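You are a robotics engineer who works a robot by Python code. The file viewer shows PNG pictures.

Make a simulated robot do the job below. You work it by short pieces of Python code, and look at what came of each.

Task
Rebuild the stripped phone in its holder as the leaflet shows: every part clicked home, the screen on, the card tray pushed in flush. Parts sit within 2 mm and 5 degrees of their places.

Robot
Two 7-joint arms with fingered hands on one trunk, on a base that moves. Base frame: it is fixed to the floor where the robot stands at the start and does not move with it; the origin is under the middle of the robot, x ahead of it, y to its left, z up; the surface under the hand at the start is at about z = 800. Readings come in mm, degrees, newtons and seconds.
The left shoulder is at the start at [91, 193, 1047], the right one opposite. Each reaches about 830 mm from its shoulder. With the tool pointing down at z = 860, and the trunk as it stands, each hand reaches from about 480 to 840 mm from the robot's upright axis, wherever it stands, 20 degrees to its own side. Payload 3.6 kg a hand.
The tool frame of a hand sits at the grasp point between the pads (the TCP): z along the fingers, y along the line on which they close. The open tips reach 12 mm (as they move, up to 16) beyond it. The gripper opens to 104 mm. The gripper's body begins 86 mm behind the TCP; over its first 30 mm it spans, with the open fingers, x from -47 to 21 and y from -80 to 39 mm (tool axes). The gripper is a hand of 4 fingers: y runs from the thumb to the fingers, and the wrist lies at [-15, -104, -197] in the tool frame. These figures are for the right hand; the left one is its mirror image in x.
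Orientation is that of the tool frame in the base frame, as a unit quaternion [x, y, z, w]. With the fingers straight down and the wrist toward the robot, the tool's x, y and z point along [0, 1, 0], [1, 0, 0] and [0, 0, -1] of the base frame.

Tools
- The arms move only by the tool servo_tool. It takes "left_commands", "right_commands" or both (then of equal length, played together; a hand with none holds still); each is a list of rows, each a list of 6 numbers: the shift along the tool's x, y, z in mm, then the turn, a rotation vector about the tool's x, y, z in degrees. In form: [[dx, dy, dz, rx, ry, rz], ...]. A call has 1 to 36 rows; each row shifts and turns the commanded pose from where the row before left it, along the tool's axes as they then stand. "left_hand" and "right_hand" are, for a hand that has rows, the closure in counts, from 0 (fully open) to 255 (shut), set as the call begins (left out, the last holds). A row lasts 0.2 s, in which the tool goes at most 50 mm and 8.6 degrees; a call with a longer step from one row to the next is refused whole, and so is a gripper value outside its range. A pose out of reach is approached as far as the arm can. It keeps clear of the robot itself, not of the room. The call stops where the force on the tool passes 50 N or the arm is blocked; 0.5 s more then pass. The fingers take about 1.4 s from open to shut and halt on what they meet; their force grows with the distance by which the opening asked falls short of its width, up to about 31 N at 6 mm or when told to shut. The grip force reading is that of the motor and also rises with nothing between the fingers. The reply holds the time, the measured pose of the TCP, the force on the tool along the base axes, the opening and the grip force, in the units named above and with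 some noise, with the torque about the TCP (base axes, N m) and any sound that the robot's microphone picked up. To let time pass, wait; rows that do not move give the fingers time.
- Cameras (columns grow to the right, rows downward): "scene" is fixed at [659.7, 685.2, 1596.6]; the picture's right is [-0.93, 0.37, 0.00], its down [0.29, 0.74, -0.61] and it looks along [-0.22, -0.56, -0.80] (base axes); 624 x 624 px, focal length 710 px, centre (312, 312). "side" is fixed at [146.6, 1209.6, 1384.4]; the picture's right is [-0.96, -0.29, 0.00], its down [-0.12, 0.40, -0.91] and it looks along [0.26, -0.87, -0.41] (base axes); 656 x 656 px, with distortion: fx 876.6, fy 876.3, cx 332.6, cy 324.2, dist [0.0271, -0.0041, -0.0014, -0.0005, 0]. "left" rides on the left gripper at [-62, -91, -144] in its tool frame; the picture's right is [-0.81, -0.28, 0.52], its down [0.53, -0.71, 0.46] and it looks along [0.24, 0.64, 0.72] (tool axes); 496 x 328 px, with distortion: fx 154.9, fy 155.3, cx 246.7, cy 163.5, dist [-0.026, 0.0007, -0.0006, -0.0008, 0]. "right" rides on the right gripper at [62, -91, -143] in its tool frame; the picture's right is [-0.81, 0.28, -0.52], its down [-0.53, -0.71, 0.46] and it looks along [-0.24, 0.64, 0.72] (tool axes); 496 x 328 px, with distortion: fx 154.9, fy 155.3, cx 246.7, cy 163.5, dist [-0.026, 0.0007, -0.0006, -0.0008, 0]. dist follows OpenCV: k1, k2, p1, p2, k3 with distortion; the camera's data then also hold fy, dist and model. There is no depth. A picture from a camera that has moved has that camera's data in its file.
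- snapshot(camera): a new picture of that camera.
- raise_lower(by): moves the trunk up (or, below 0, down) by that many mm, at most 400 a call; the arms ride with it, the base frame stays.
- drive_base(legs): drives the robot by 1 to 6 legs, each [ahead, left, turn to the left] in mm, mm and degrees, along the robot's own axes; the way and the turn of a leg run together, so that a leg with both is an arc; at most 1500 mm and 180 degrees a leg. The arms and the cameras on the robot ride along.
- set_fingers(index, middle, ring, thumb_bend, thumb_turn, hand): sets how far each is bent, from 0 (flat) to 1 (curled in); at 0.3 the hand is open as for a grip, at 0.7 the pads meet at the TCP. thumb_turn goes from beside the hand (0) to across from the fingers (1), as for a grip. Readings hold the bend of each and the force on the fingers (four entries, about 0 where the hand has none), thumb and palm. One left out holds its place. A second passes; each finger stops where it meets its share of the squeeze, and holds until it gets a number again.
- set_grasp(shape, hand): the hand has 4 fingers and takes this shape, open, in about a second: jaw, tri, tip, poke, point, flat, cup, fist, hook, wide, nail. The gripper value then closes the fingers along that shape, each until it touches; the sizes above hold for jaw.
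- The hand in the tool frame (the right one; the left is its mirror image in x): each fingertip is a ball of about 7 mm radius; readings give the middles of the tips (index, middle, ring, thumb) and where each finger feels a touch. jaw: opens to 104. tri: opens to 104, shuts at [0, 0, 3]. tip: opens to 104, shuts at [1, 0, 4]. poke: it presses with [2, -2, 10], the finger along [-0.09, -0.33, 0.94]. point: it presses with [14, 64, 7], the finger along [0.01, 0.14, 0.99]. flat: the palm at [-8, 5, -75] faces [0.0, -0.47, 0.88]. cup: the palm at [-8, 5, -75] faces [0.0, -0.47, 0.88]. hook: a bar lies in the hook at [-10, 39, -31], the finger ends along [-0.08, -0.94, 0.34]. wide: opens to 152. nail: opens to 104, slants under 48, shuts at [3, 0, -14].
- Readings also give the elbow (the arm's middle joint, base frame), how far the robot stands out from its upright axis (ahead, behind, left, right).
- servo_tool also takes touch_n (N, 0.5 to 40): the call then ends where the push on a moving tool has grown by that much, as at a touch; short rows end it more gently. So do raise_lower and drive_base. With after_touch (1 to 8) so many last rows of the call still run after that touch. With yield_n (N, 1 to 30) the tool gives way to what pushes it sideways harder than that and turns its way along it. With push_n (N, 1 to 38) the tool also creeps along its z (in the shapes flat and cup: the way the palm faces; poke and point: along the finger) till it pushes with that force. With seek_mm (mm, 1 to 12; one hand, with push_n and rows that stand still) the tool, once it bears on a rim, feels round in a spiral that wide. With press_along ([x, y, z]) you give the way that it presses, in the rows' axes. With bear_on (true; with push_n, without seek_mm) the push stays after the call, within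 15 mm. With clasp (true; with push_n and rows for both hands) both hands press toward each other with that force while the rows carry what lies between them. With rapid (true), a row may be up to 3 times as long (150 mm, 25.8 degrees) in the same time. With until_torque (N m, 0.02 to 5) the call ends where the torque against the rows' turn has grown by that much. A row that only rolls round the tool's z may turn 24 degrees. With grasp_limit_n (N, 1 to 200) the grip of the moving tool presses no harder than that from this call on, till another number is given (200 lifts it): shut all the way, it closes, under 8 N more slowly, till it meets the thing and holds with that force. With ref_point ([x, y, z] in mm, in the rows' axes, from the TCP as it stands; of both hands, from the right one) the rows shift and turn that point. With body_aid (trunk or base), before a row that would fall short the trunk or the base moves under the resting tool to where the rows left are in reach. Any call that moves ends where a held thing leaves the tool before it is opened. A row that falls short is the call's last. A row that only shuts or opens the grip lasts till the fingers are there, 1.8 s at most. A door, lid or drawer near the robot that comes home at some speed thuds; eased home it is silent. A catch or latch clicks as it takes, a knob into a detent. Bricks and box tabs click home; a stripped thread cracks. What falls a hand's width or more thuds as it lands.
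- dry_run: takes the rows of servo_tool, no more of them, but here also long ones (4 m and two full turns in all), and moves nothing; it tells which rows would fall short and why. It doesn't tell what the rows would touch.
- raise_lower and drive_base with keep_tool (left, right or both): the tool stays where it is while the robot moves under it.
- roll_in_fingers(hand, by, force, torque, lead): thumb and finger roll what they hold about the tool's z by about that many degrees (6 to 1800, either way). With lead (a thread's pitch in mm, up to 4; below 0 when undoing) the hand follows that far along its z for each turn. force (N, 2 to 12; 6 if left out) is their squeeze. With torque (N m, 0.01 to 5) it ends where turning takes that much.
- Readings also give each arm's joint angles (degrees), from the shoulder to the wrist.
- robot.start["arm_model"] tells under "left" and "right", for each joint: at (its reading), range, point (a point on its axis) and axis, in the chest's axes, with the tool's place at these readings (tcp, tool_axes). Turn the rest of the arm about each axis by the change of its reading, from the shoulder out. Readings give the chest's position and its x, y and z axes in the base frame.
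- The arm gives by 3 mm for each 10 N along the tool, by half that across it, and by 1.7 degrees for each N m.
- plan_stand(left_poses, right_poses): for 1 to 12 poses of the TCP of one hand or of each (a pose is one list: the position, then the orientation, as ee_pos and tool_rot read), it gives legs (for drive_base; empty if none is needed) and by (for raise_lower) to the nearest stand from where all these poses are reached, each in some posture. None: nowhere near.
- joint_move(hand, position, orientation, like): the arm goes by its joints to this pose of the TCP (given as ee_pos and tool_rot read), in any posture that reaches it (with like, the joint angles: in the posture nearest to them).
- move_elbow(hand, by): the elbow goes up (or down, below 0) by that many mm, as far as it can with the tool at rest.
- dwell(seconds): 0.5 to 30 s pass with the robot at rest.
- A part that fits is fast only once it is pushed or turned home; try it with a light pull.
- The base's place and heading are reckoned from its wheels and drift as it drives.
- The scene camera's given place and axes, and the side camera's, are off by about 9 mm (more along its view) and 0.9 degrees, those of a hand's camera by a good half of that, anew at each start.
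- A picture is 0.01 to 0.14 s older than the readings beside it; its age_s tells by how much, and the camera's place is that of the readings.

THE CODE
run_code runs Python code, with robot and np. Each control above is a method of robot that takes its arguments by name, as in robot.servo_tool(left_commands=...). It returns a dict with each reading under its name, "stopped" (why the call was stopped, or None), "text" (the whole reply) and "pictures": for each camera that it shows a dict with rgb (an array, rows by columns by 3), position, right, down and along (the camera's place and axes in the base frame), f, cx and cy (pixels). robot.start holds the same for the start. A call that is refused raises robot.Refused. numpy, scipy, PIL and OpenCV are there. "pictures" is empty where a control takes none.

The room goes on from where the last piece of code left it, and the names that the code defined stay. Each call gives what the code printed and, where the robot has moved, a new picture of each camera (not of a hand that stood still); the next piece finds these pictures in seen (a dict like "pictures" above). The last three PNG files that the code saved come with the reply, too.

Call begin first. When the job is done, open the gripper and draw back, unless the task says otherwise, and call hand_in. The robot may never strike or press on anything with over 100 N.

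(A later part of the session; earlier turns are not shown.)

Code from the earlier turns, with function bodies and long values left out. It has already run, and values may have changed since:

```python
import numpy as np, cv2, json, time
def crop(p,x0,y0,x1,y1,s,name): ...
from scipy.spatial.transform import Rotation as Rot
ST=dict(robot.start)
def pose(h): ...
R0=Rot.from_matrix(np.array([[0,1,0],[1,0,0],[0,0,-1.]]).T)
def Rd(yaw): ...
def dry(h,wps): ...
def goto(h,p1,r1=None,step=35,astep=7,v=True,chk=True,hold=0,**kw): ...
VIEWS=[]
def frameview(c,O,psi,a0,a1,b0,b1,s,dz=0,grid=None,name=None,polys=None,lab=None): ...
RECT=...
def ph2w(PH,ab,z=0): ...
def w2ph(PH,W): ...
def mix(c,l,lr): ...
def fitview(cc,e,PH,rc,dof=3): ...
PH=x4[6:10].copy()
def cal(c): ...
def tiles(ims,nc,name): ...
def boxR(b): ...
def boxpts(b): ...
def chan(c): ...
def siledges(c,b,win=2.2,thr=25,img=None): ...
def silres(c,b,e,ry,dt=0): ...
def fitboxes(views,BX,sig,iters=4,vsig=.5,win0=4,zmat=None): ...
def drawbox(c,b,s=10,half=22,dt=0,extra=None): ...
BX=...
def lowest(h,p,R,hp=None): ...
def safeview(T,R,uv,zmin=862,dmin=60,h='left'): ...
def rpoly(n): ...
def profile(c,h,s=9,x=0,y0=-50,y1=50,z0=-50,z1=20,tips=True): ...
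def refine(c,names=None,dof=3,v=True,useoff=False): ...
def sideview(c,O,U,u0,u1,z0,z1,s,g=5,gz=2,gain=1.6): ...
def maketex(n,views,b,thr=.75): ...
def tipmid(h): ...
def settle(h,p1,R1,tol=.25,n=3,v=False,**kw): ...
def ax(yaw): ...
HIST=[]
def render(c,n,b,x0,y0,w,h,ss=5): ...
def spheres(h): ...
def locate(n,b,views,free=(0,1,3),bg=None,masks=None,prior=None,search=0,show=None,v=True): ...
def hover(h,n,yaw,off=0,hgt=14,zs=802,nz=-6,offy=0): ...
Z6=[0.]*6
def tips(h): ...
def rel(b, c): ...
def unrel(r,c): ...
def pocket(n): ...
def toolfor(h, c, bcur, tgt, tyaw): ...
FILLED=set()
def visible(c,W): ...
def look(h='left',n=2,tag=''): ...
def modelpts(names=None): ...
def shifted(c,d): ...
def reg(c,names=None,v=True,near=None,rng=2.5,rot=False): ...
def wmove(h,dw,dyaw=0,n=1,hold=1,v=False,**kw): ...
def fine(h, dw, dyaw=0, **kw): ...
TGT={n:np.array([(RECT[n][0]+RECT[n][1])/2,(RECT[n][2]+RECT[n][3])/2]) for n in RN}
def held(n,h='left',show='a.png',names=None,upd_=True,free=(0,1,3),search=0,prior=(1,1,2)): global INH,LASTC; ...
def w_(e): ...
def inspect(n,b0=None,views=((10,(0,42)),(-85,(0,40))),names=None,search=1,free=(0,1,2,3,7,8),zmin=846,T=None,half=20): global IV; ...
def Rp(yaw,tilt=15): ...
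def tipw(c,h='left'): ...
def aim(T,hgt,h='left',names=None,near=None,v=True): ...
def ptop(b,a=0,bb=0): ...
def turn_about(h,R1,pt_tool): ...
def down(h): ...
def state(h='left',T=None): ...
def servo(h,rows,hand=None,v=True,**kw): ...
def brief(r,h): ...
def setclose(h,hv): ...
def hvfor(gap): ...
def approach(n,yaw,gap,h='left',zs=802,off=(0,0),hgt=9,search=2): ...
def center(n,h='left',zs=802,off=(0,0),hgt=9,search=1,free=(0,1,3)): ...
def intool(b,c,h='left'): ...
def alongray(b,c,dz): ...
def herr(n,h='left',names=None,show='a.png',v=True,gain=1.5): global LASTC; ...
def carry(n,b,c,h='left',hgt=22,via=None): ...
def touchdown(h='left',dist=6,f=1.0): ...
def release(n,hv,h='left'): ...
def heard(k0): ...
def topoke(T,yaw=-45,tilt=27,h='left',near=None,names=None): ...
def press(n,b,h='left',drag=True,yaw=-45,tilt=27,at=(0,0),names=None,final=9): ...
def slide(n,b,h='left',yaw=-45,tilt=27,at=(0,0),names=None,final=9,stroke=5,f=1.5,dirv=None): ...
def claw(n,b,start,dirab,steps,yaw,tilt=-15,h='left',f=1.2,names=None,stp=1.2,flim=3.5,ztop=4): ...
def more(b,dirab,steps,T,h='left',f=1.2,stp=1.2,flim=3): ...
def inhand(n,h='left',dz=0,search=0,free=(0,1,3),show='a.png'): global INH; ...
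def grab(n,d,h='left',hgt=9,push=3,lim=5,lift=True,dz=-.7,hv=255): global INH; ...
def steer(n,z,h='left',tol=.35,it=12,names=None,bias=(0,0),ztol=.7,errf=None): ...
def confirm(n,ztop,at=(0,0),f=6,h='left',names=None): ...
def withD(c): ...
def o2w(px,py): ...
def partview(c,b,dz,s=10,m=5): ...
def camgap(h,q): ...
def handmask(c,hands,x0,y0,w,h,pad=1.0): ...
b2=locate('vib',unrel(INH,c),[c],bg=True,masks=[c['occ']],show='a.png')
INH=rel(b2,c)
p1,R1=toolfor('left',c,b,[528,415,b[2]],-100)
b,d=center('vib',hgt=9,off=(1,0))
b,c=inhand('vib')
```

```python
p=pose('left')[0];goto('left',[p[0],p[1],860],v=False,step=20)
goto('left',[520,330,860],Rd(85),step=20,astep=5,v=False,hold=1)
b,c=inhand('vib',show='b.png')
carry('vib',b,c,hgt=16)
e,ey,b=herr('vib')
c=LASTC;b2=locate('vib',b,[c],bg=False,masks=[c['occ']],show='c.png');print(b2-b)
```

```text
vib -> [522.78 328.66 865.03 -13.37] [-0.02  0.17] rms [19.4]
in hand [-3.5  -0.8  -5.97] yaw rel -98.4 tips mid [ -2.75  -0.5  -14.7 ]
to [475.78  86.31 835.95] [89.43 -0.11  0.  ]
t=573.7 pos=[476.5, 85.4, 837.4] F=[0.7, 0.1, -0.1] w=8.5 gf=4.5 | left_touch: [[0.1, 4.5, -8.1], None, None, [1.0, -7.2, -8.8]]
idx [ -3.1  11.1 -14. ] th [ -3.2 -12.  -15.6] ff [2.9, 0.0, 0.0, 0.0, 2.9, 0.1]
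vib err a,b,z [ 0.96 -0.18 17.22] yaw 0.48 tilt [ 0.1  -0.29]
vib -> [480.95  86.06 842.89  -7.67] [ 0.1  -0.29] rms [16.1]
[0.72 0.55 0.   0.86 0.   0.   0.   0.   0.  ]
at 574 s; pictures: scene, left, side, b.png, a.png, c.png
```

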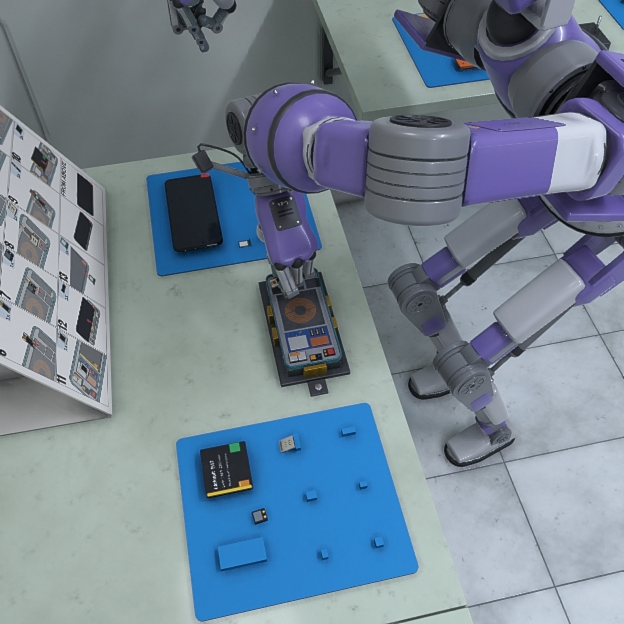

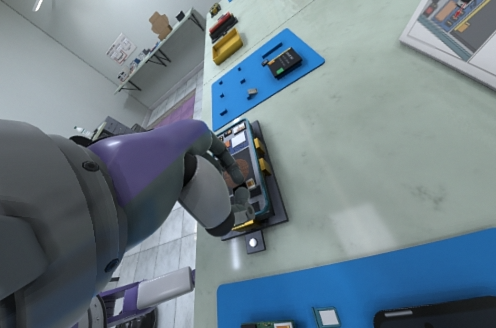

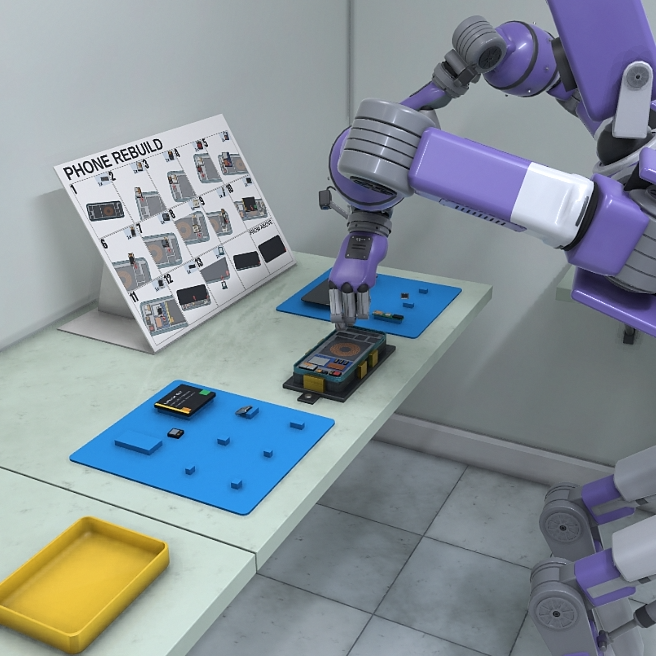

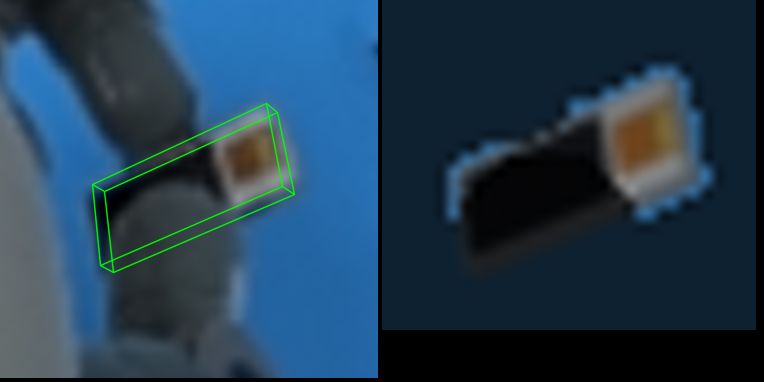

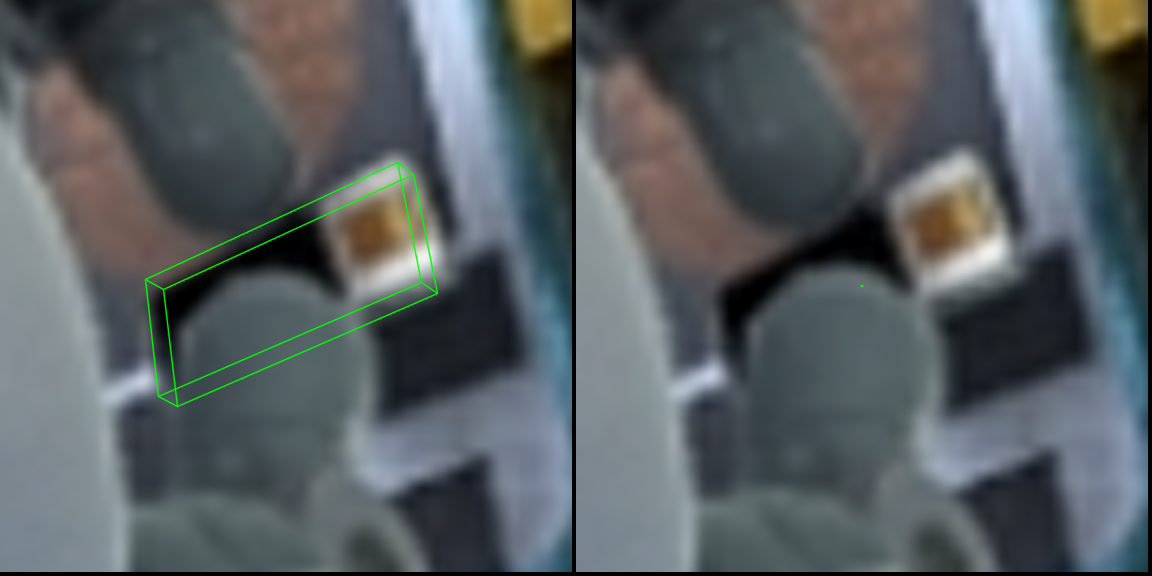

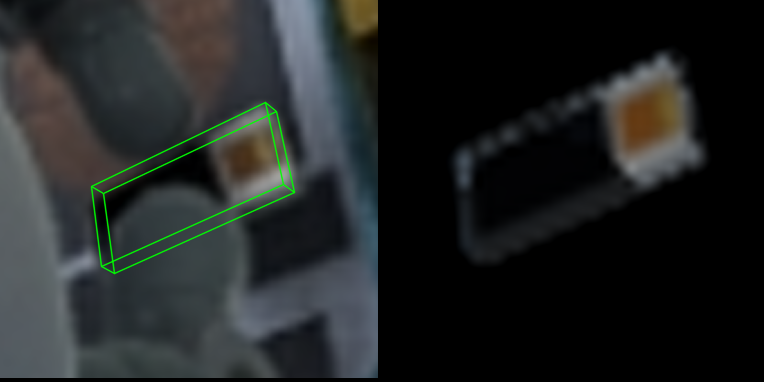

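```python
cm=dict(LASTC);cm['rgb']=VIEWS[-2]['rgb'];cm['rgbf']=VIEWS[-2]['rgbf'];cm.pop('D',None)
hy=(pose('left')[1]*R0.inv()).as_euler('ZYX',degrees=True)[0];print(hy)
ims=[]
for fr,yaw0 in [((0,1,3),None),((0,1,7),hy-91),((0,1,7,8),hy-91),((0,1,3,7),hy-91),((0,1,3,7,8),hy-91),((0,1,2,3,7,8),hy-91)]:
    b0=b.copy()
    if yaw0 is not None: b0[3]=yaw0
    bb=locate('vib',b0,[cm],bg=True,masks=[cm['occ']],free=fr);bb=locate('vib',bb,[cm],bg=True,masks=[cm['occ']],free=fr)
    print(fr,intool(bb,cm),round(bb[3]-hy,1));cc=dict(cm);cc['rgb']=np.clip(cm['rgbf']*1.4,0,255).astype(np.uint8);ims.append(drawbox(cc,bb,14,16))
tiles(ims,3,'a.png')
```

```text
89.8860954569572
vib -> [480.15  85.57 842.89  -8.75] [ 0.1  -0.29] rms [19.8]
vib -> [480.15  85.57 842.89  -8.75] [ 0.1  -0.29] rms [19.8]
(0, 1, 3) [-3.49 -0.71 -5.97] -98.6
vib -> [479.45  85.58 842.89  -1.11] [11.9  -0.29] rms [16.0]
vib -> [479.45  85.58 842.89  -1.11] [11.9  -0.29] rms [16.0]
(0, 1, 7) [-2.79 -0.69 -5.97] -91.0
vib -> [479.51  85.62 842.89  -1.11] [11.24  2.08] rms [16.6]
vib -> [479.51  85.62 842.89  -1.11] [11.24  2.08] rms [16.6]
(0, 1, 7, 8) [-2.85 -0.66 -5.97] -91.0
vib -> [479.49  85.58 842.89  -1.71] [11.15 -0.29] rms [16.0]
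vib -> [479.49  85.58 842.89  -1.71] [11.15 -0.29] rms [16.0]
(0, 1, 3, 7) [-2.83 -0.7  -5.97] -91.6
vib -> [479.5   85.62 842.89  -1.14] [11.33  1.85] rms [16.6]
vib -> [479.5   85.62 842.89  -1.14] [11.33  1.85] rms [16.6]
(0, 1, 3, 7, 8) [-2.84 -0.66 -5.97] -91.0
vib -> [478.75  86.76 841.31  -0.38] [12.63  3.  ] rms [16.7]
vib -> [478.75  86.76 841.31  -0.38] [12.63  3.  ] rms [16.7]
(0, 1, 2, 3, 7, 8) [-2.1   0.49 -4.39] -90.3
at 574 s; pictures: a.png
```

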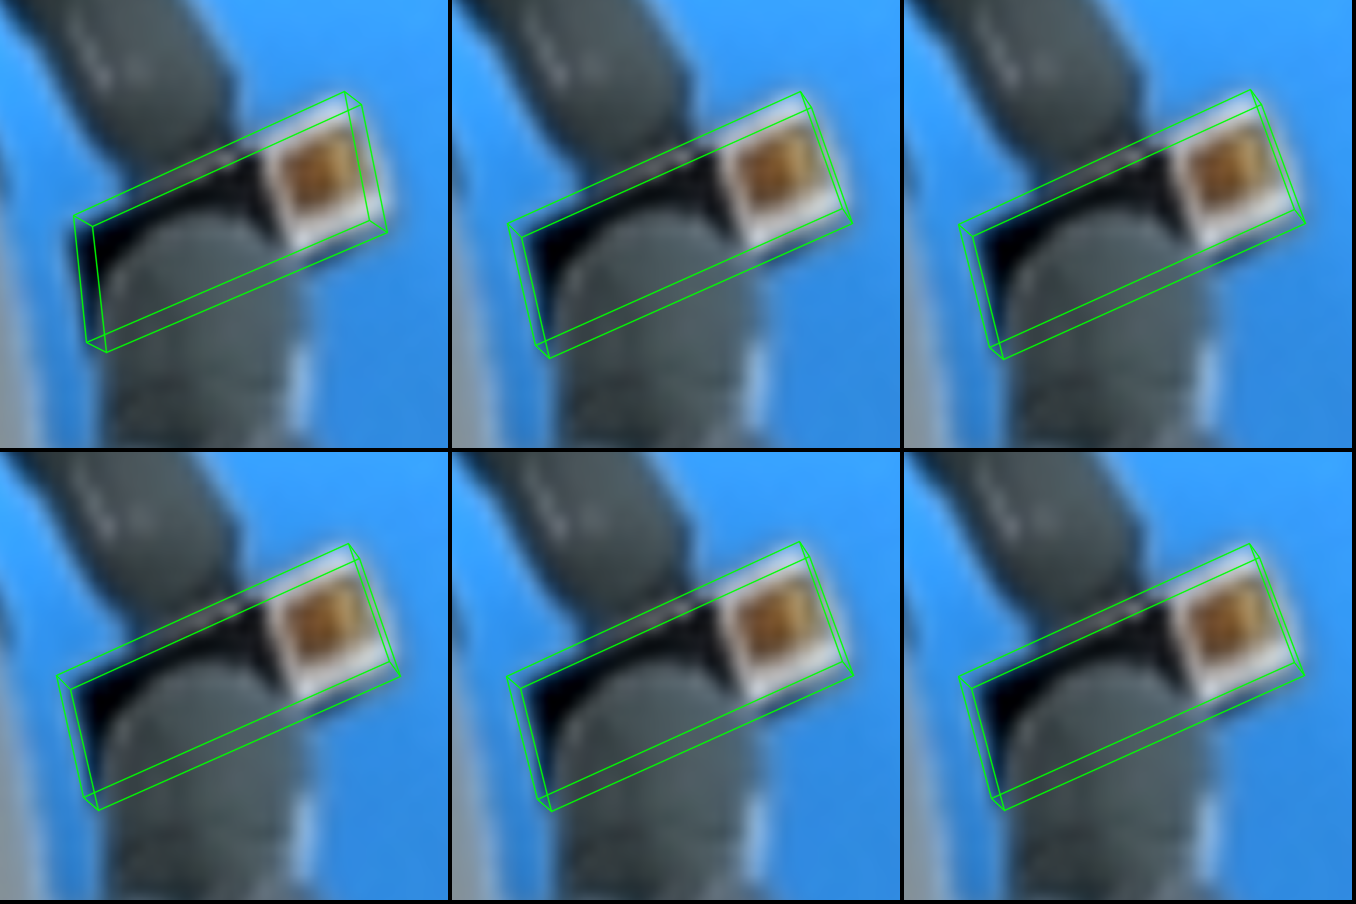

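```python
b0=b.copy();b0[3]=hy-91.3
bb=locate('vib',b0,[cm],bg=True,masks=[cm['occ']],free=(0,1,7));INH=rel(bb,cm)
e,ey,b=steer('vib',7,it=2,bias=(0,.2))
e,ey,b=steer('vib',3.2,it=8,bias=(0,.2),tol=.3)
e,ey,b=herr('vib');print(tips('left'),ST['left_wrist_force'])
c=LASTC;b2=locate('vib',b,[c],bg=False,masks=[c['occ']],show='c.png',free=(0,1,7));print(b2-b)
```

```text
vib -> [479.47  85.59 842.89  -1.41] [11.55 -0.29] rms [16.0]
steer [[0.2, -0.4, 10.2], [-0.1, 0.0, -0.4]] final [-0.11  0.22  6.58] -0.01
steer [[-0.1, 0.0, 3.4], [-0.3, -0.2, -0.4]] final [-0.25  0.    2.83] -0.02
vib err a,b,z [-0.24 -0.    2.86] yaw -0.02 tilt [11.47  0.04]
idx [ -3.1  11.1 -14. ] th [ -3.2 -12.  -15.6] ff [3.0, 0.1, 0.0, 0.0, 2.9, 0.1] [-0.1, 0.6, -0.2]
vib -> [479.83  86.75 828.54  -9.03] [14.6   0.04] rms [16.0]
[0.75 0.88 0.   0.   0.   0.   0.   3.13 0.  ]
at 575 s; pictures: scene, left, side, a.png, c.png
```

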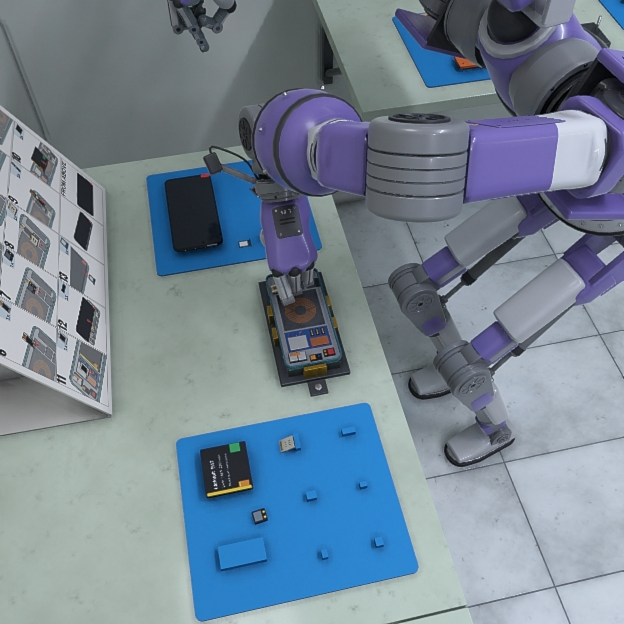

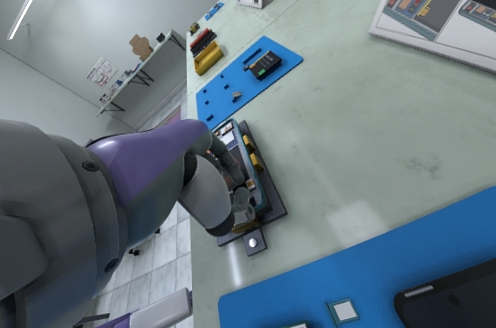

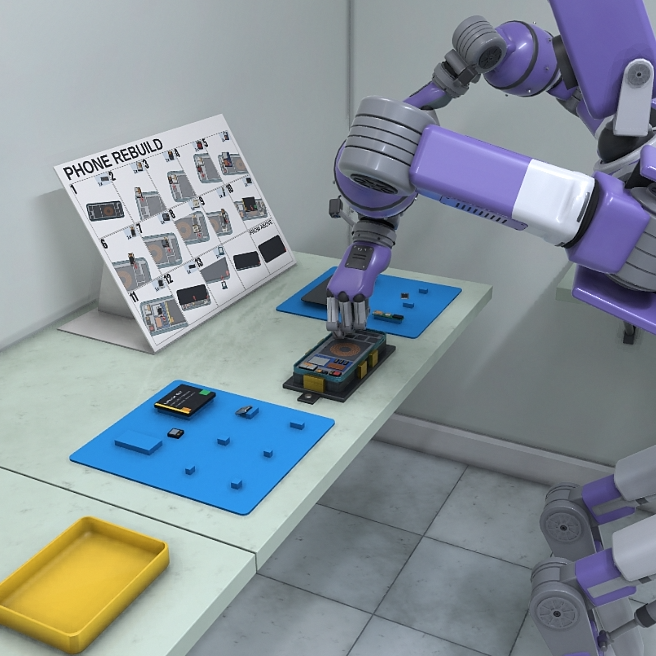

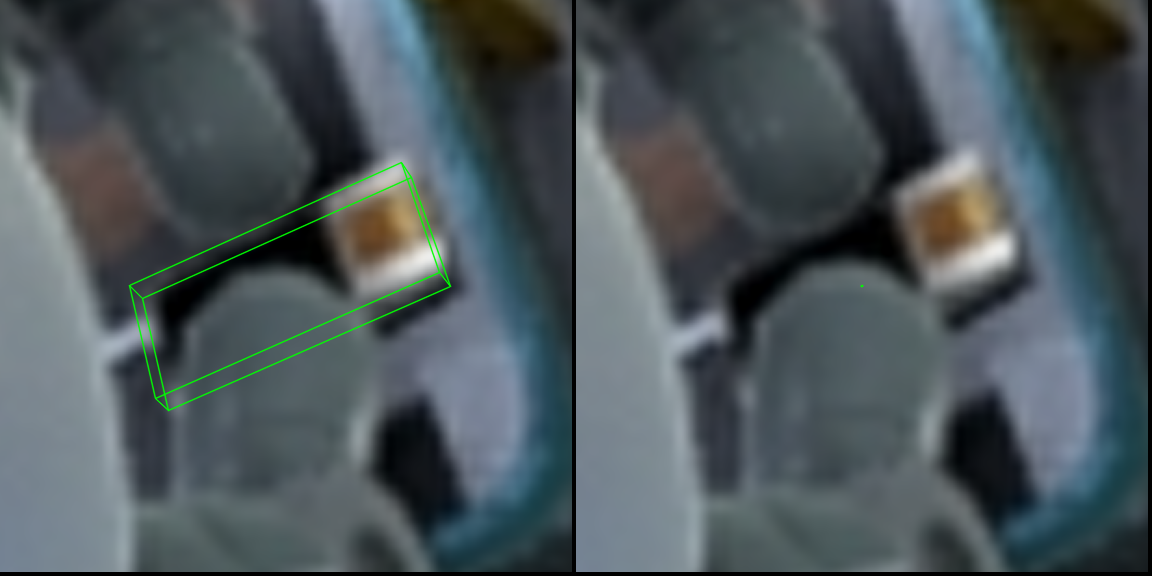

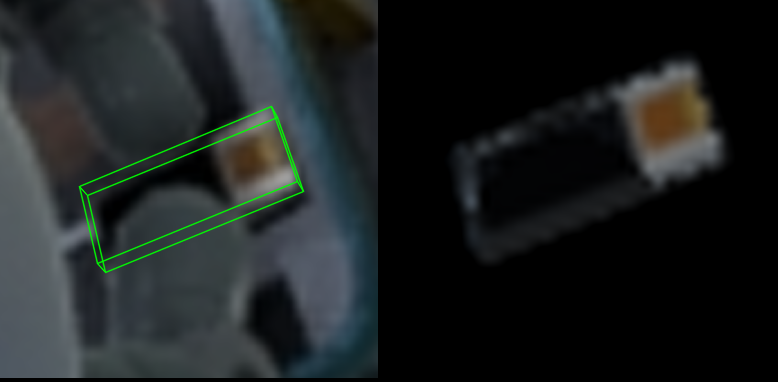

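```python
touchdown('left',4.2,1.0)
e,ey,b=herr('vib');c=LASTC
b2=locate('vib',b,[c],bg=True,masks=[c['occ']],show='c.png',free=(0,1,7));print(w2ph(PH,b2[:3])-np.r_[TGT['vib'],0],b2[7])
```

```text
t=577.6 pos=[476.7, 86.5, 820.1] F=[-0.2, 0.4, 1.0] w=8.6 gf=4.2 STOP: stopped in row 7 (left hand): the force on the tool changed by as much as was asked; the commanded pose now li | left_touch: [[-0.6, 5.1, -8.5], None, None, [-0.3, -7.0, -8.4]]
idx [ -3.1  11.1 -14. ] th [ -3.2 -12.  -15.6] ff [3.5, 0.0, 0.0, 0.0, 3.6, 0.0]
vib err a,b,z [-0.7   0.43 -0.3 ] yaw -0.03 tilt [11.48  0.04]
vib -> [479.83  86.81 825.37  -9.04] [1.57 0.04] rms [16.8]
[ 0.36  1.04 -0.3 ] 1.5707026613244541
at 578 s; pictures: scene, left, side, a.png, c.png
```

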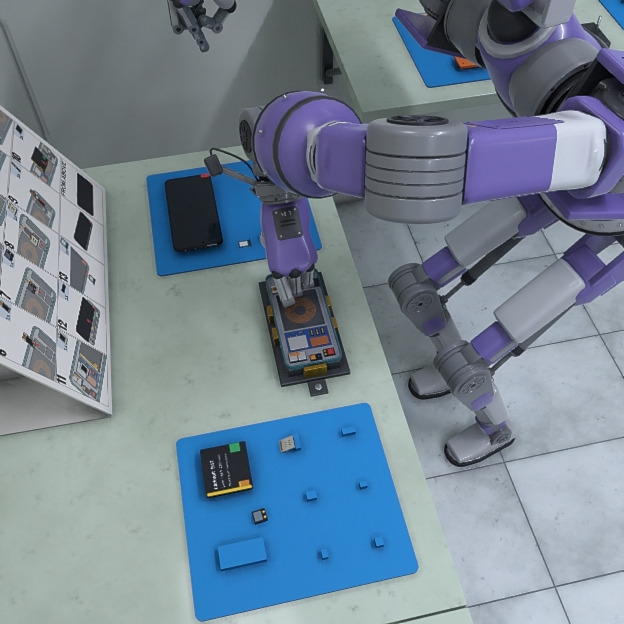

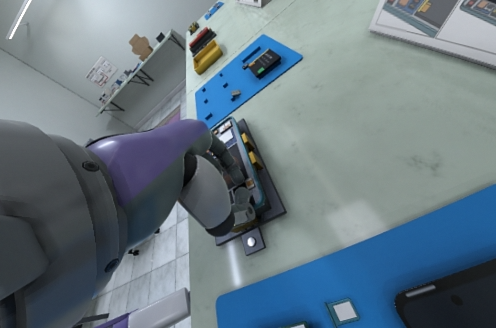

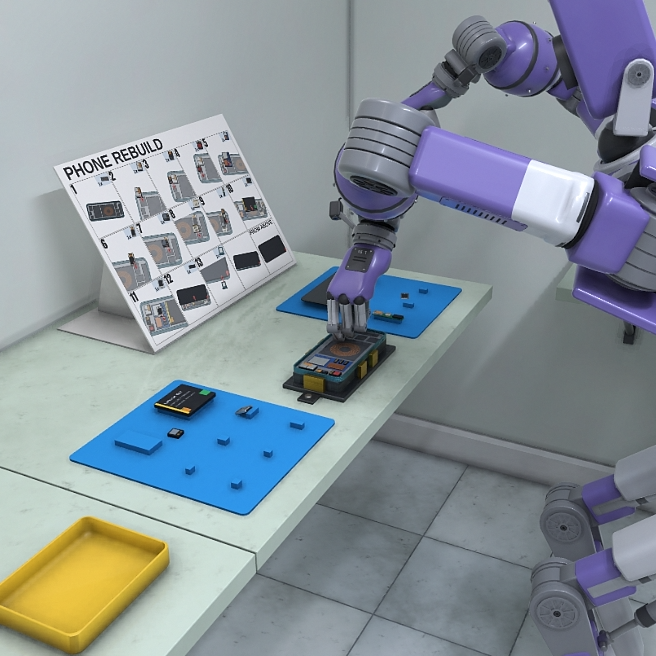

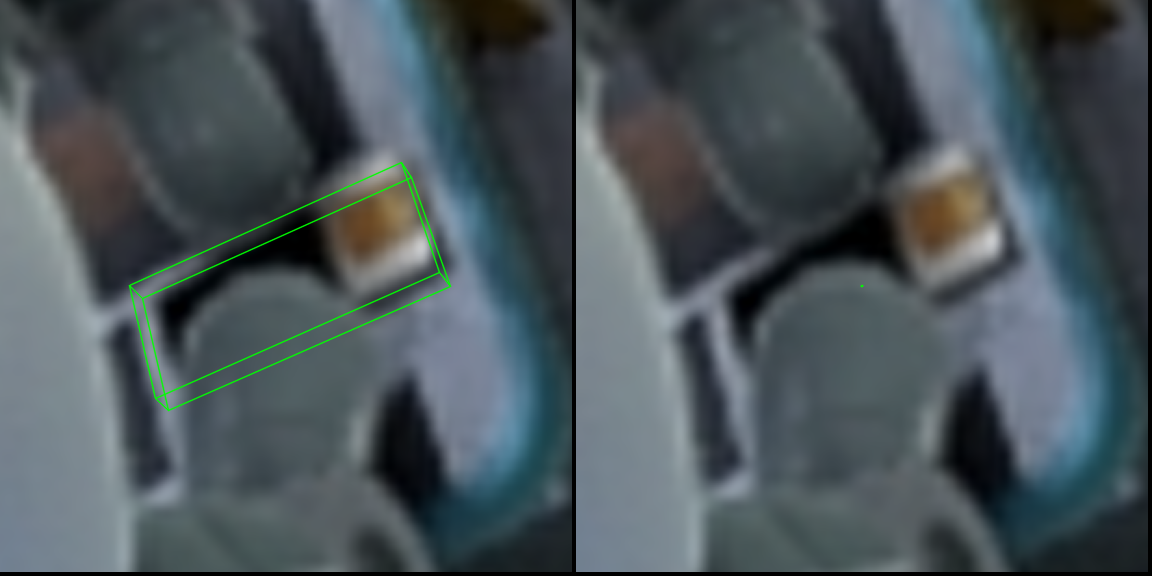

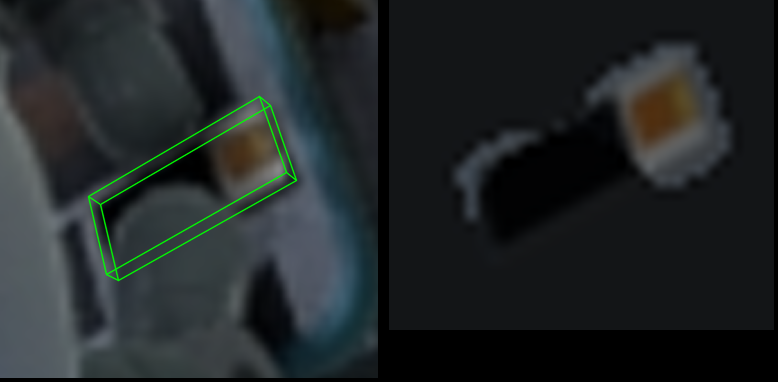

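```python
k0=len(HIST);release('vib',hvfor(19));print(heard(k0));FILLED.add('vib')
b=inspect('vib',views=((0,(0,42)),(-85,(0,40))),half=22)
```

```text
t=578.5 pos=[476.7, 86.6, 820.2] F=[0.3, 0.6, 0.2] w=10.8 gf=0.1 meanF=[0.11, 0.41, 0.51] | left_touch: [None, None, None, [-2.0, -25.4, -10.8]]
idx [ -3.2  12.1 -13.5] th [ -2.8 -13.5 -16.5] ff [0.1, 0.0, 0.1, 0.0, 0.7, 0.0]
[]
reg n 270 of 271 shift [0.26 0.31 0.09] med 0.05
reg n 212 of 213 shift [ 0.07 -0.93  0.9 ] med 0.06
vib in phone: err a,b,z [ 0.01 -0.06 -0.57] yaw 0.08 pitch,roll [-0.2   0.55]
at 587 s; pictures: scene, left, side, a.png, b.png
```

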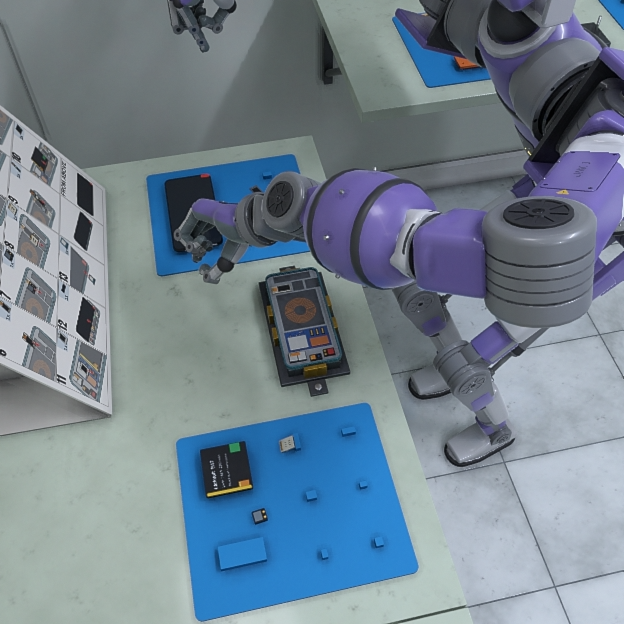

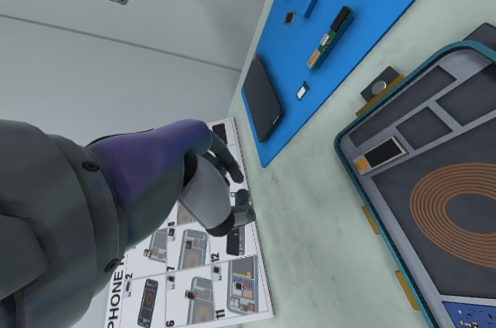

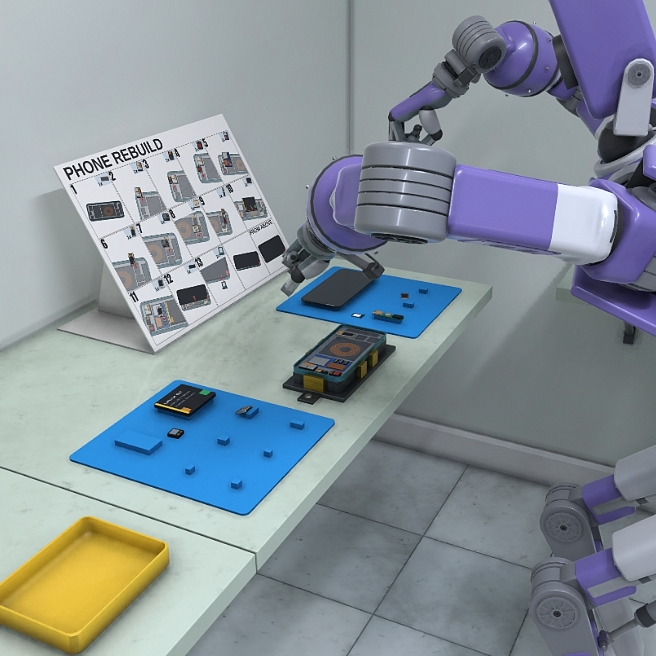

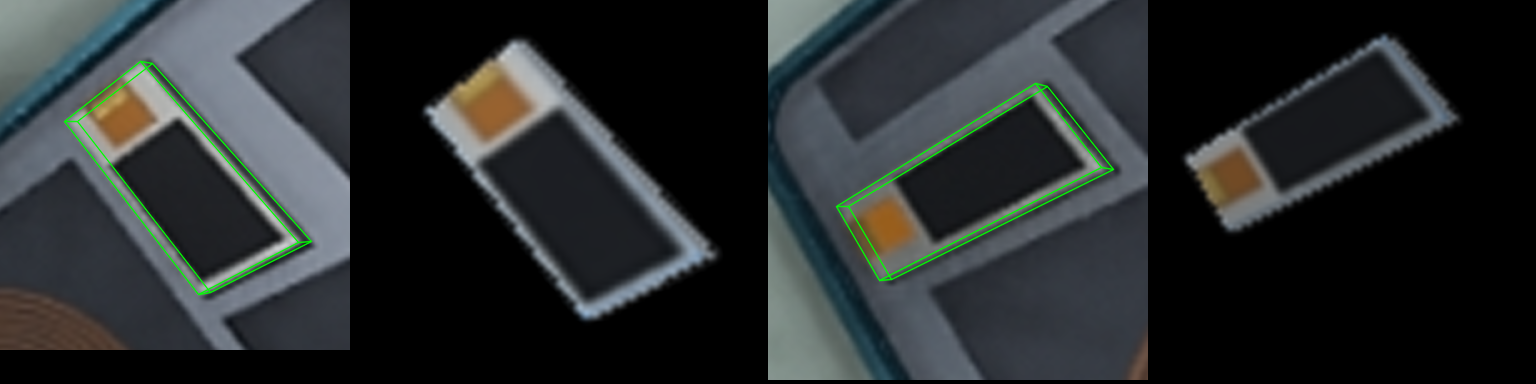

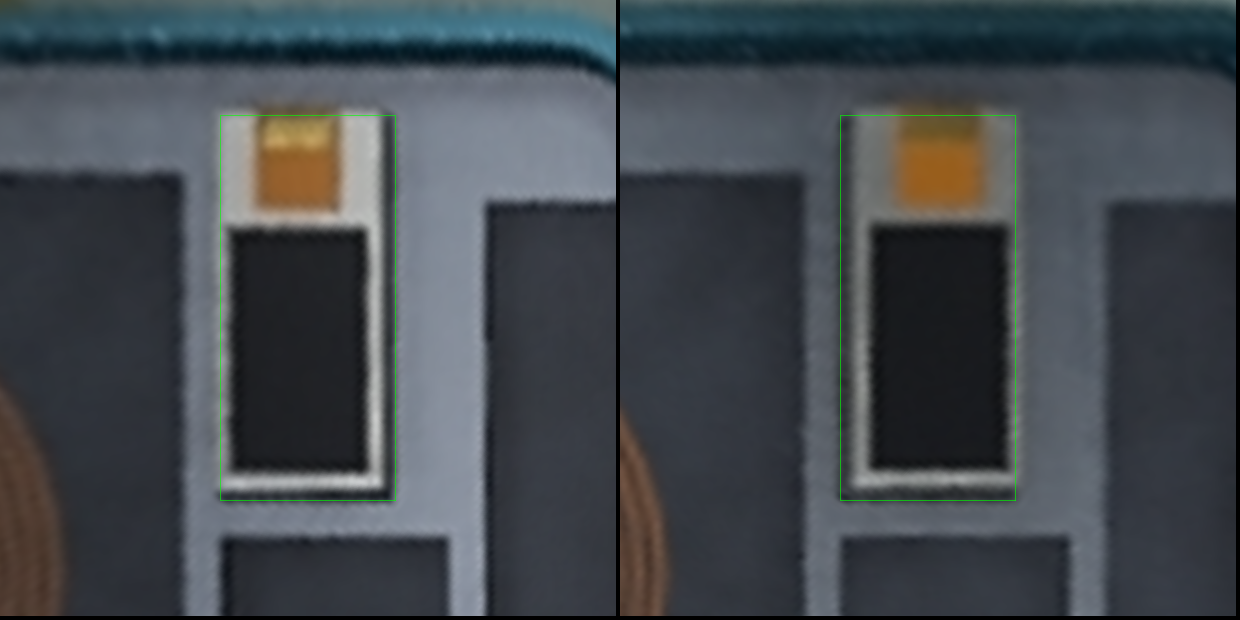

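```python
hh=press('vib',b,drag=False,final=7)
b=inspect('vib',views=((0,(0,42)),(-85,(0,40))),half=22);bvib=b.copy();IVvib=list(IV)
```

```text
t=596.1 pos=[479.9, 88.2, 837.6] F=[-0.5, -1.4, 1.1] w=0.0 gf=0.2 STOP: stopped in row 8 (left hand): the force on the tool changed by as much as was asked; the commanded pose now li | left_touch: [[-2.3, -2.1, 8.1], None, None, None] | heard: snap
   tip [-0.31  1.87 -0.56] F [-0.27 -1.46  1.1 ] 1.2 [[-2.3, -2.1, 8.1], None, None, None]
t=598.0 pos=[479.8, 88.2, 836.7] F=[0.5, 0.9, 6.7] w=0.0 gf=0.0 meanF=[-0.73, 0.95, 5.99] | left_touch: [[-3.3, 3.6, 9.5], None, None, None]
HEARD [(596.1, 'snap')]
reg n 267 of 268 shift [0.39 0.4  0.98] med 0.05
reg n 208 of 208 shift [-0.38 -0.74  0.68] med 0.06
vib in phone: err a,b,z [-0.23  0.2  -0.52] yaw 0.1 pitch,roll [-0.18  0.44]
at 605 s; pictures: scene, left, side, a.png, b.png
```

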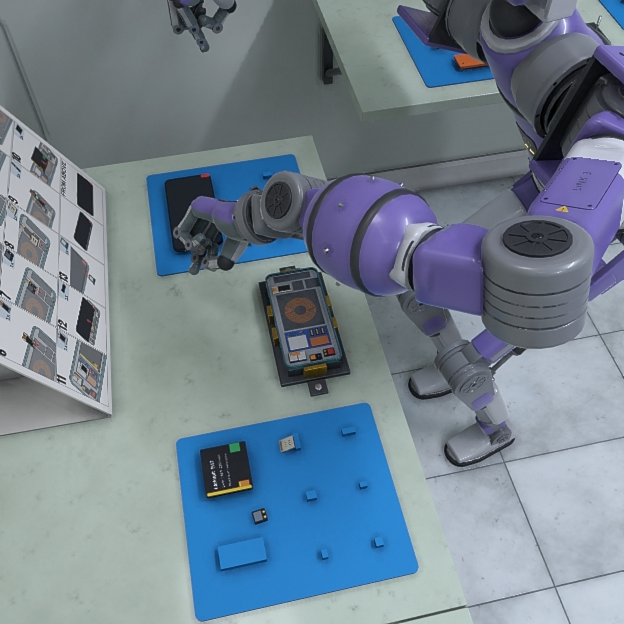

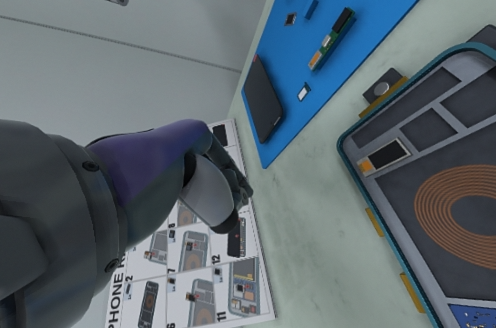

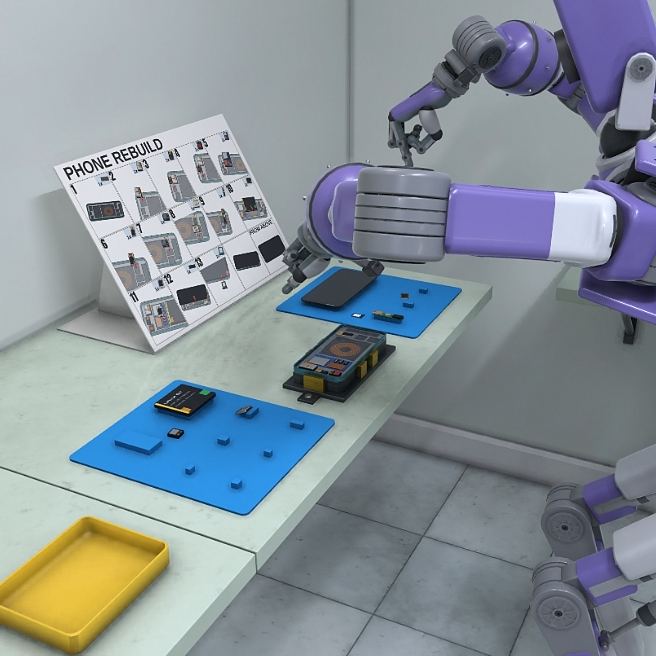

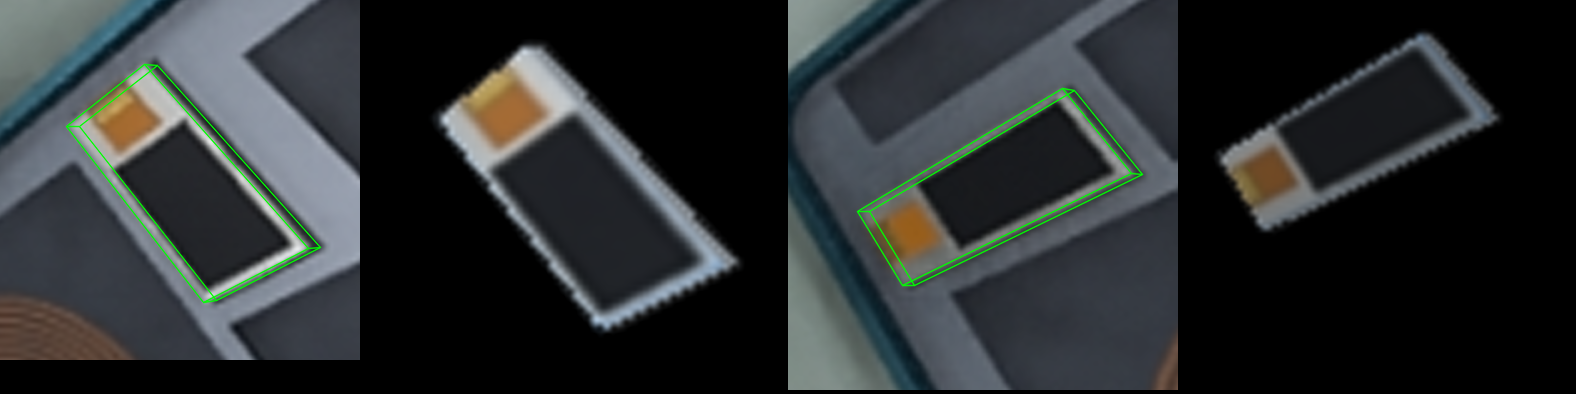

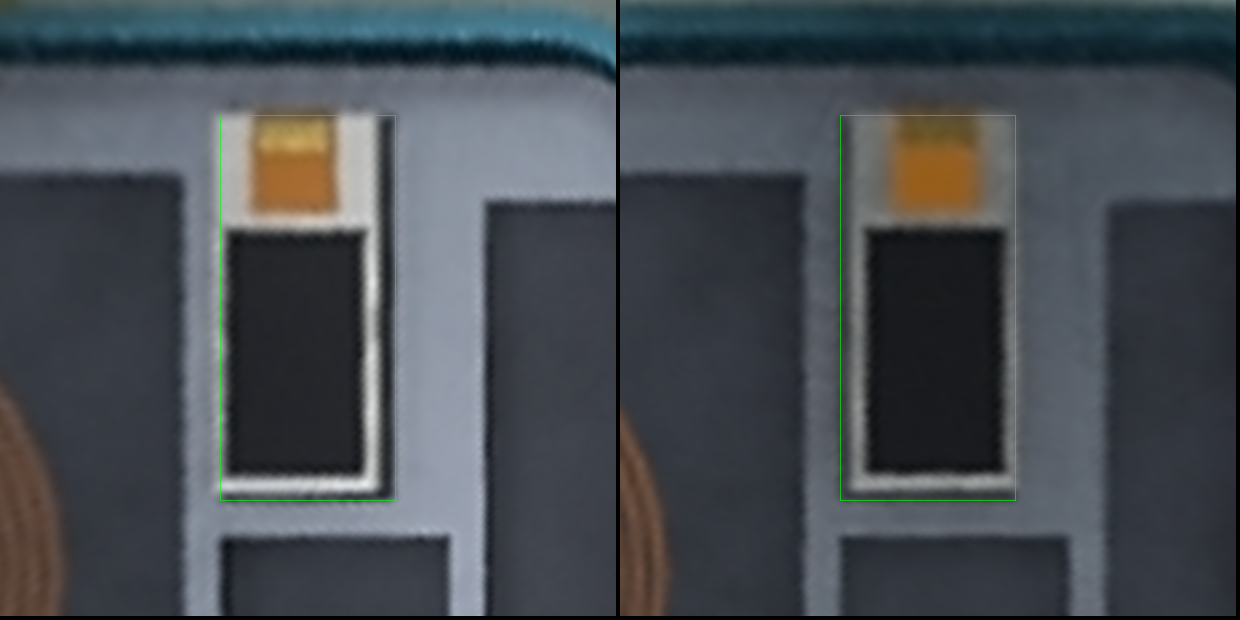

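```python
T=ph2w(PH,[-27,-42]);SP=[]
wmove('left',np.array([0,0,20.]),n=2,hold=0)
for yaw,tilt in [(0,(0,42)),(45,(0,35)),(90,(0,25)),(110,(0,5))]:
    R=Rd(yaw)*Rot.from_euler('xy',tilt,degrees=True);p,d=safeview(T,R,(370,160),846)
    o=dry('left',[(p,R)])
    if not o['text'].startswith('every'): print(yaw,o['text'][:200]);continue
    goto('left',p,R,hold=2,v=False);c=reg(look(n=3),near=np.array([-27,-42]),rot=True);SP.append(c);print(yaw,w2ph(PH,c['position']))
tiles([frameview(c,PH[:3],PH[3],-44,6,-68,-24,11,grid=2,polys=[rpoly('sim')]) for c in SP],4,'a.png')
tiles([c['rgb'] for c in SP],2,'b.png')
```

```text
reg n 281 of 281 shift [0.48 0.38 0.99] med 0.04
0 [-64.4  -92.59 108.02]
reg n 278 of 281 shift [-0.53  0.79  0.34] med 0.08
45 [ -27.97 -100.47  122.74]
reg n 281 of 281 shift [-0.33  0.83  0.53] med 0.05
90 [ -6.97 -92.79 142.81]
110 left hand would fall short: row 1 (row 1: joint 1, 7 at its end (1 is at the shoulder); short by 28.0 mm and 14.0 degrees; another posture of the arm reaches the last pose; with body_aid the robot loo
at 613 s; pictures: scene, left, side, a.png, b.png
```

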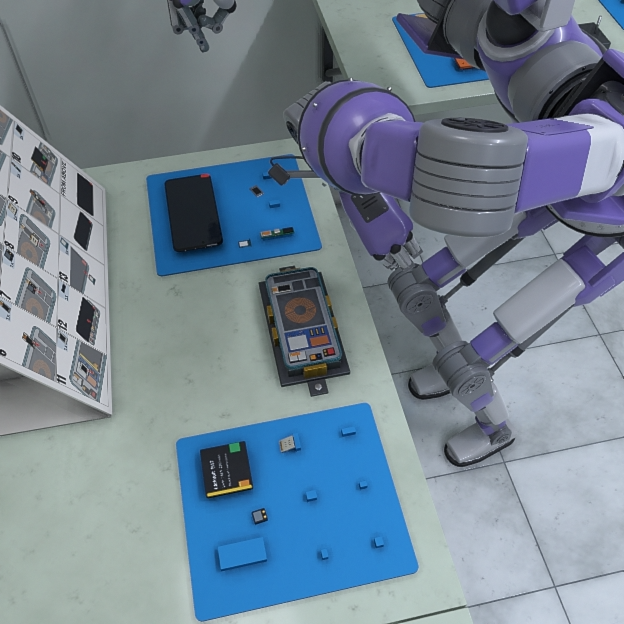

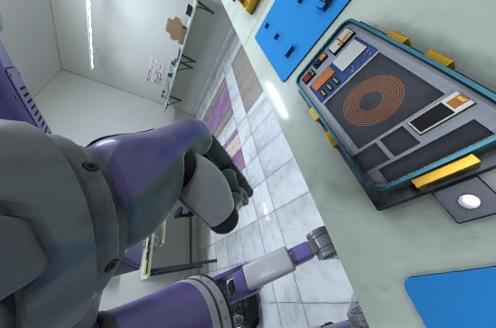

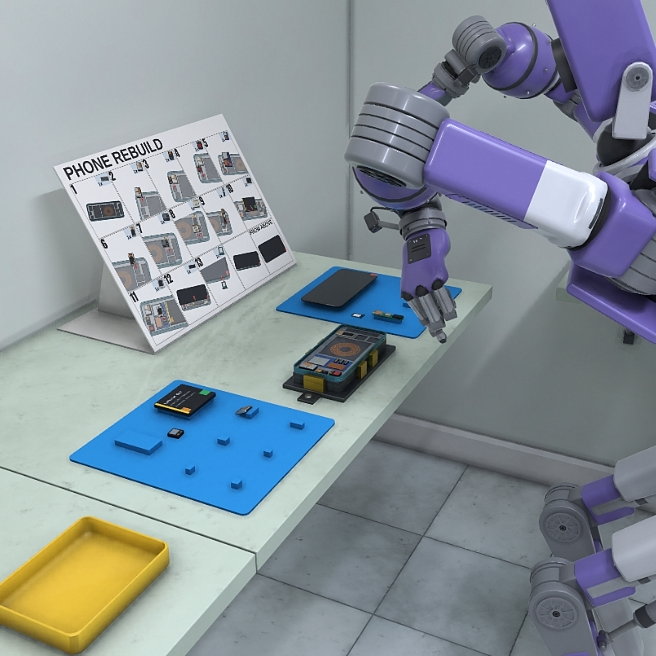

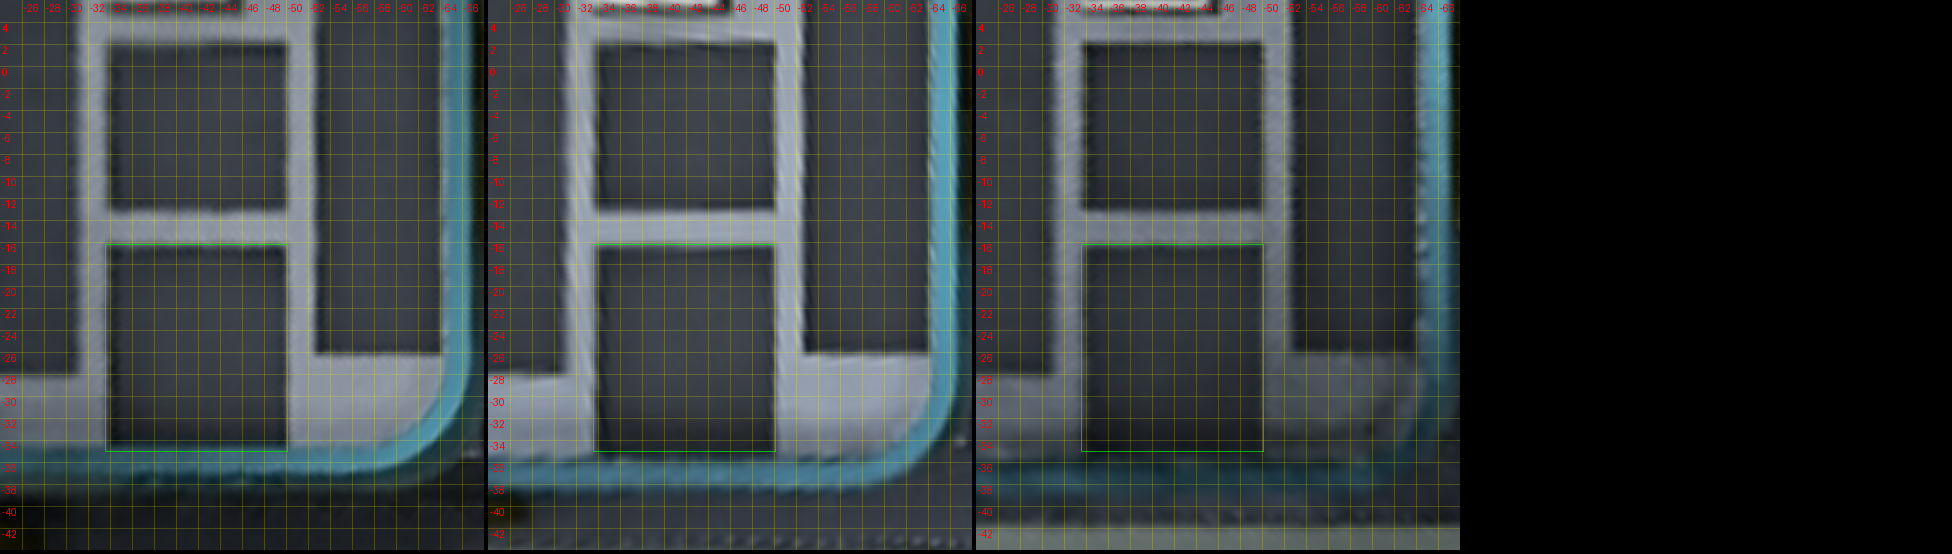

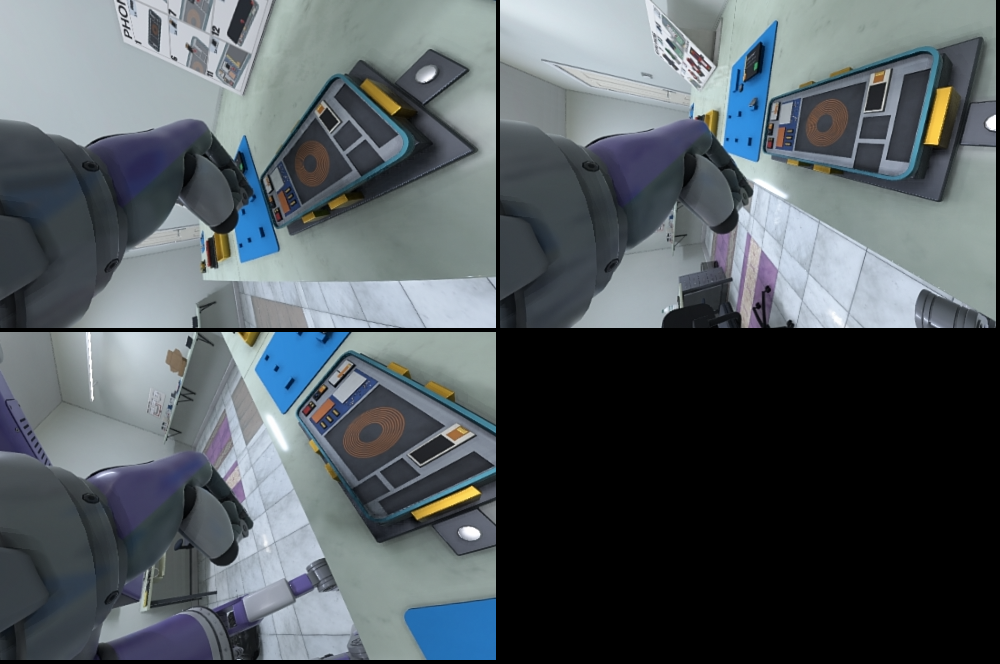

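```python
RECT['sim'][0]=-35.6;TGT['sim']=np.array([-25.9,-41.89])
goto('left',[440,130,900],Rd(45),v=False)
goto('left',[600,370,890],Rd(-2.7),v=False)
b,d=approach('grey',-2.7,24,hgt=10)
c=look('left',2);crop(c,200,100,380,280,5,'b.png');print(ST['left_joint angles'])
```

```text
grey -> [612.1  375.64 802.33 -92.77] [0. 0.] rms [8.0]
moved since survey [-0.92 -0.1 ] -0.1 hand off by [-0.79 -1.58 -2.53] idx [ -3.5  15.7 -13.9] th [ -1.8 -15.6 -15.1] ff [0.0, 0.0, 0.0, 0.0, 0.0, 0.1]
[138.1, 67.2, -114.4, 89.0, 79.9, -42.8, 25.5]
at 623 s; pictures: scene, left, side, a.png, b.png
```

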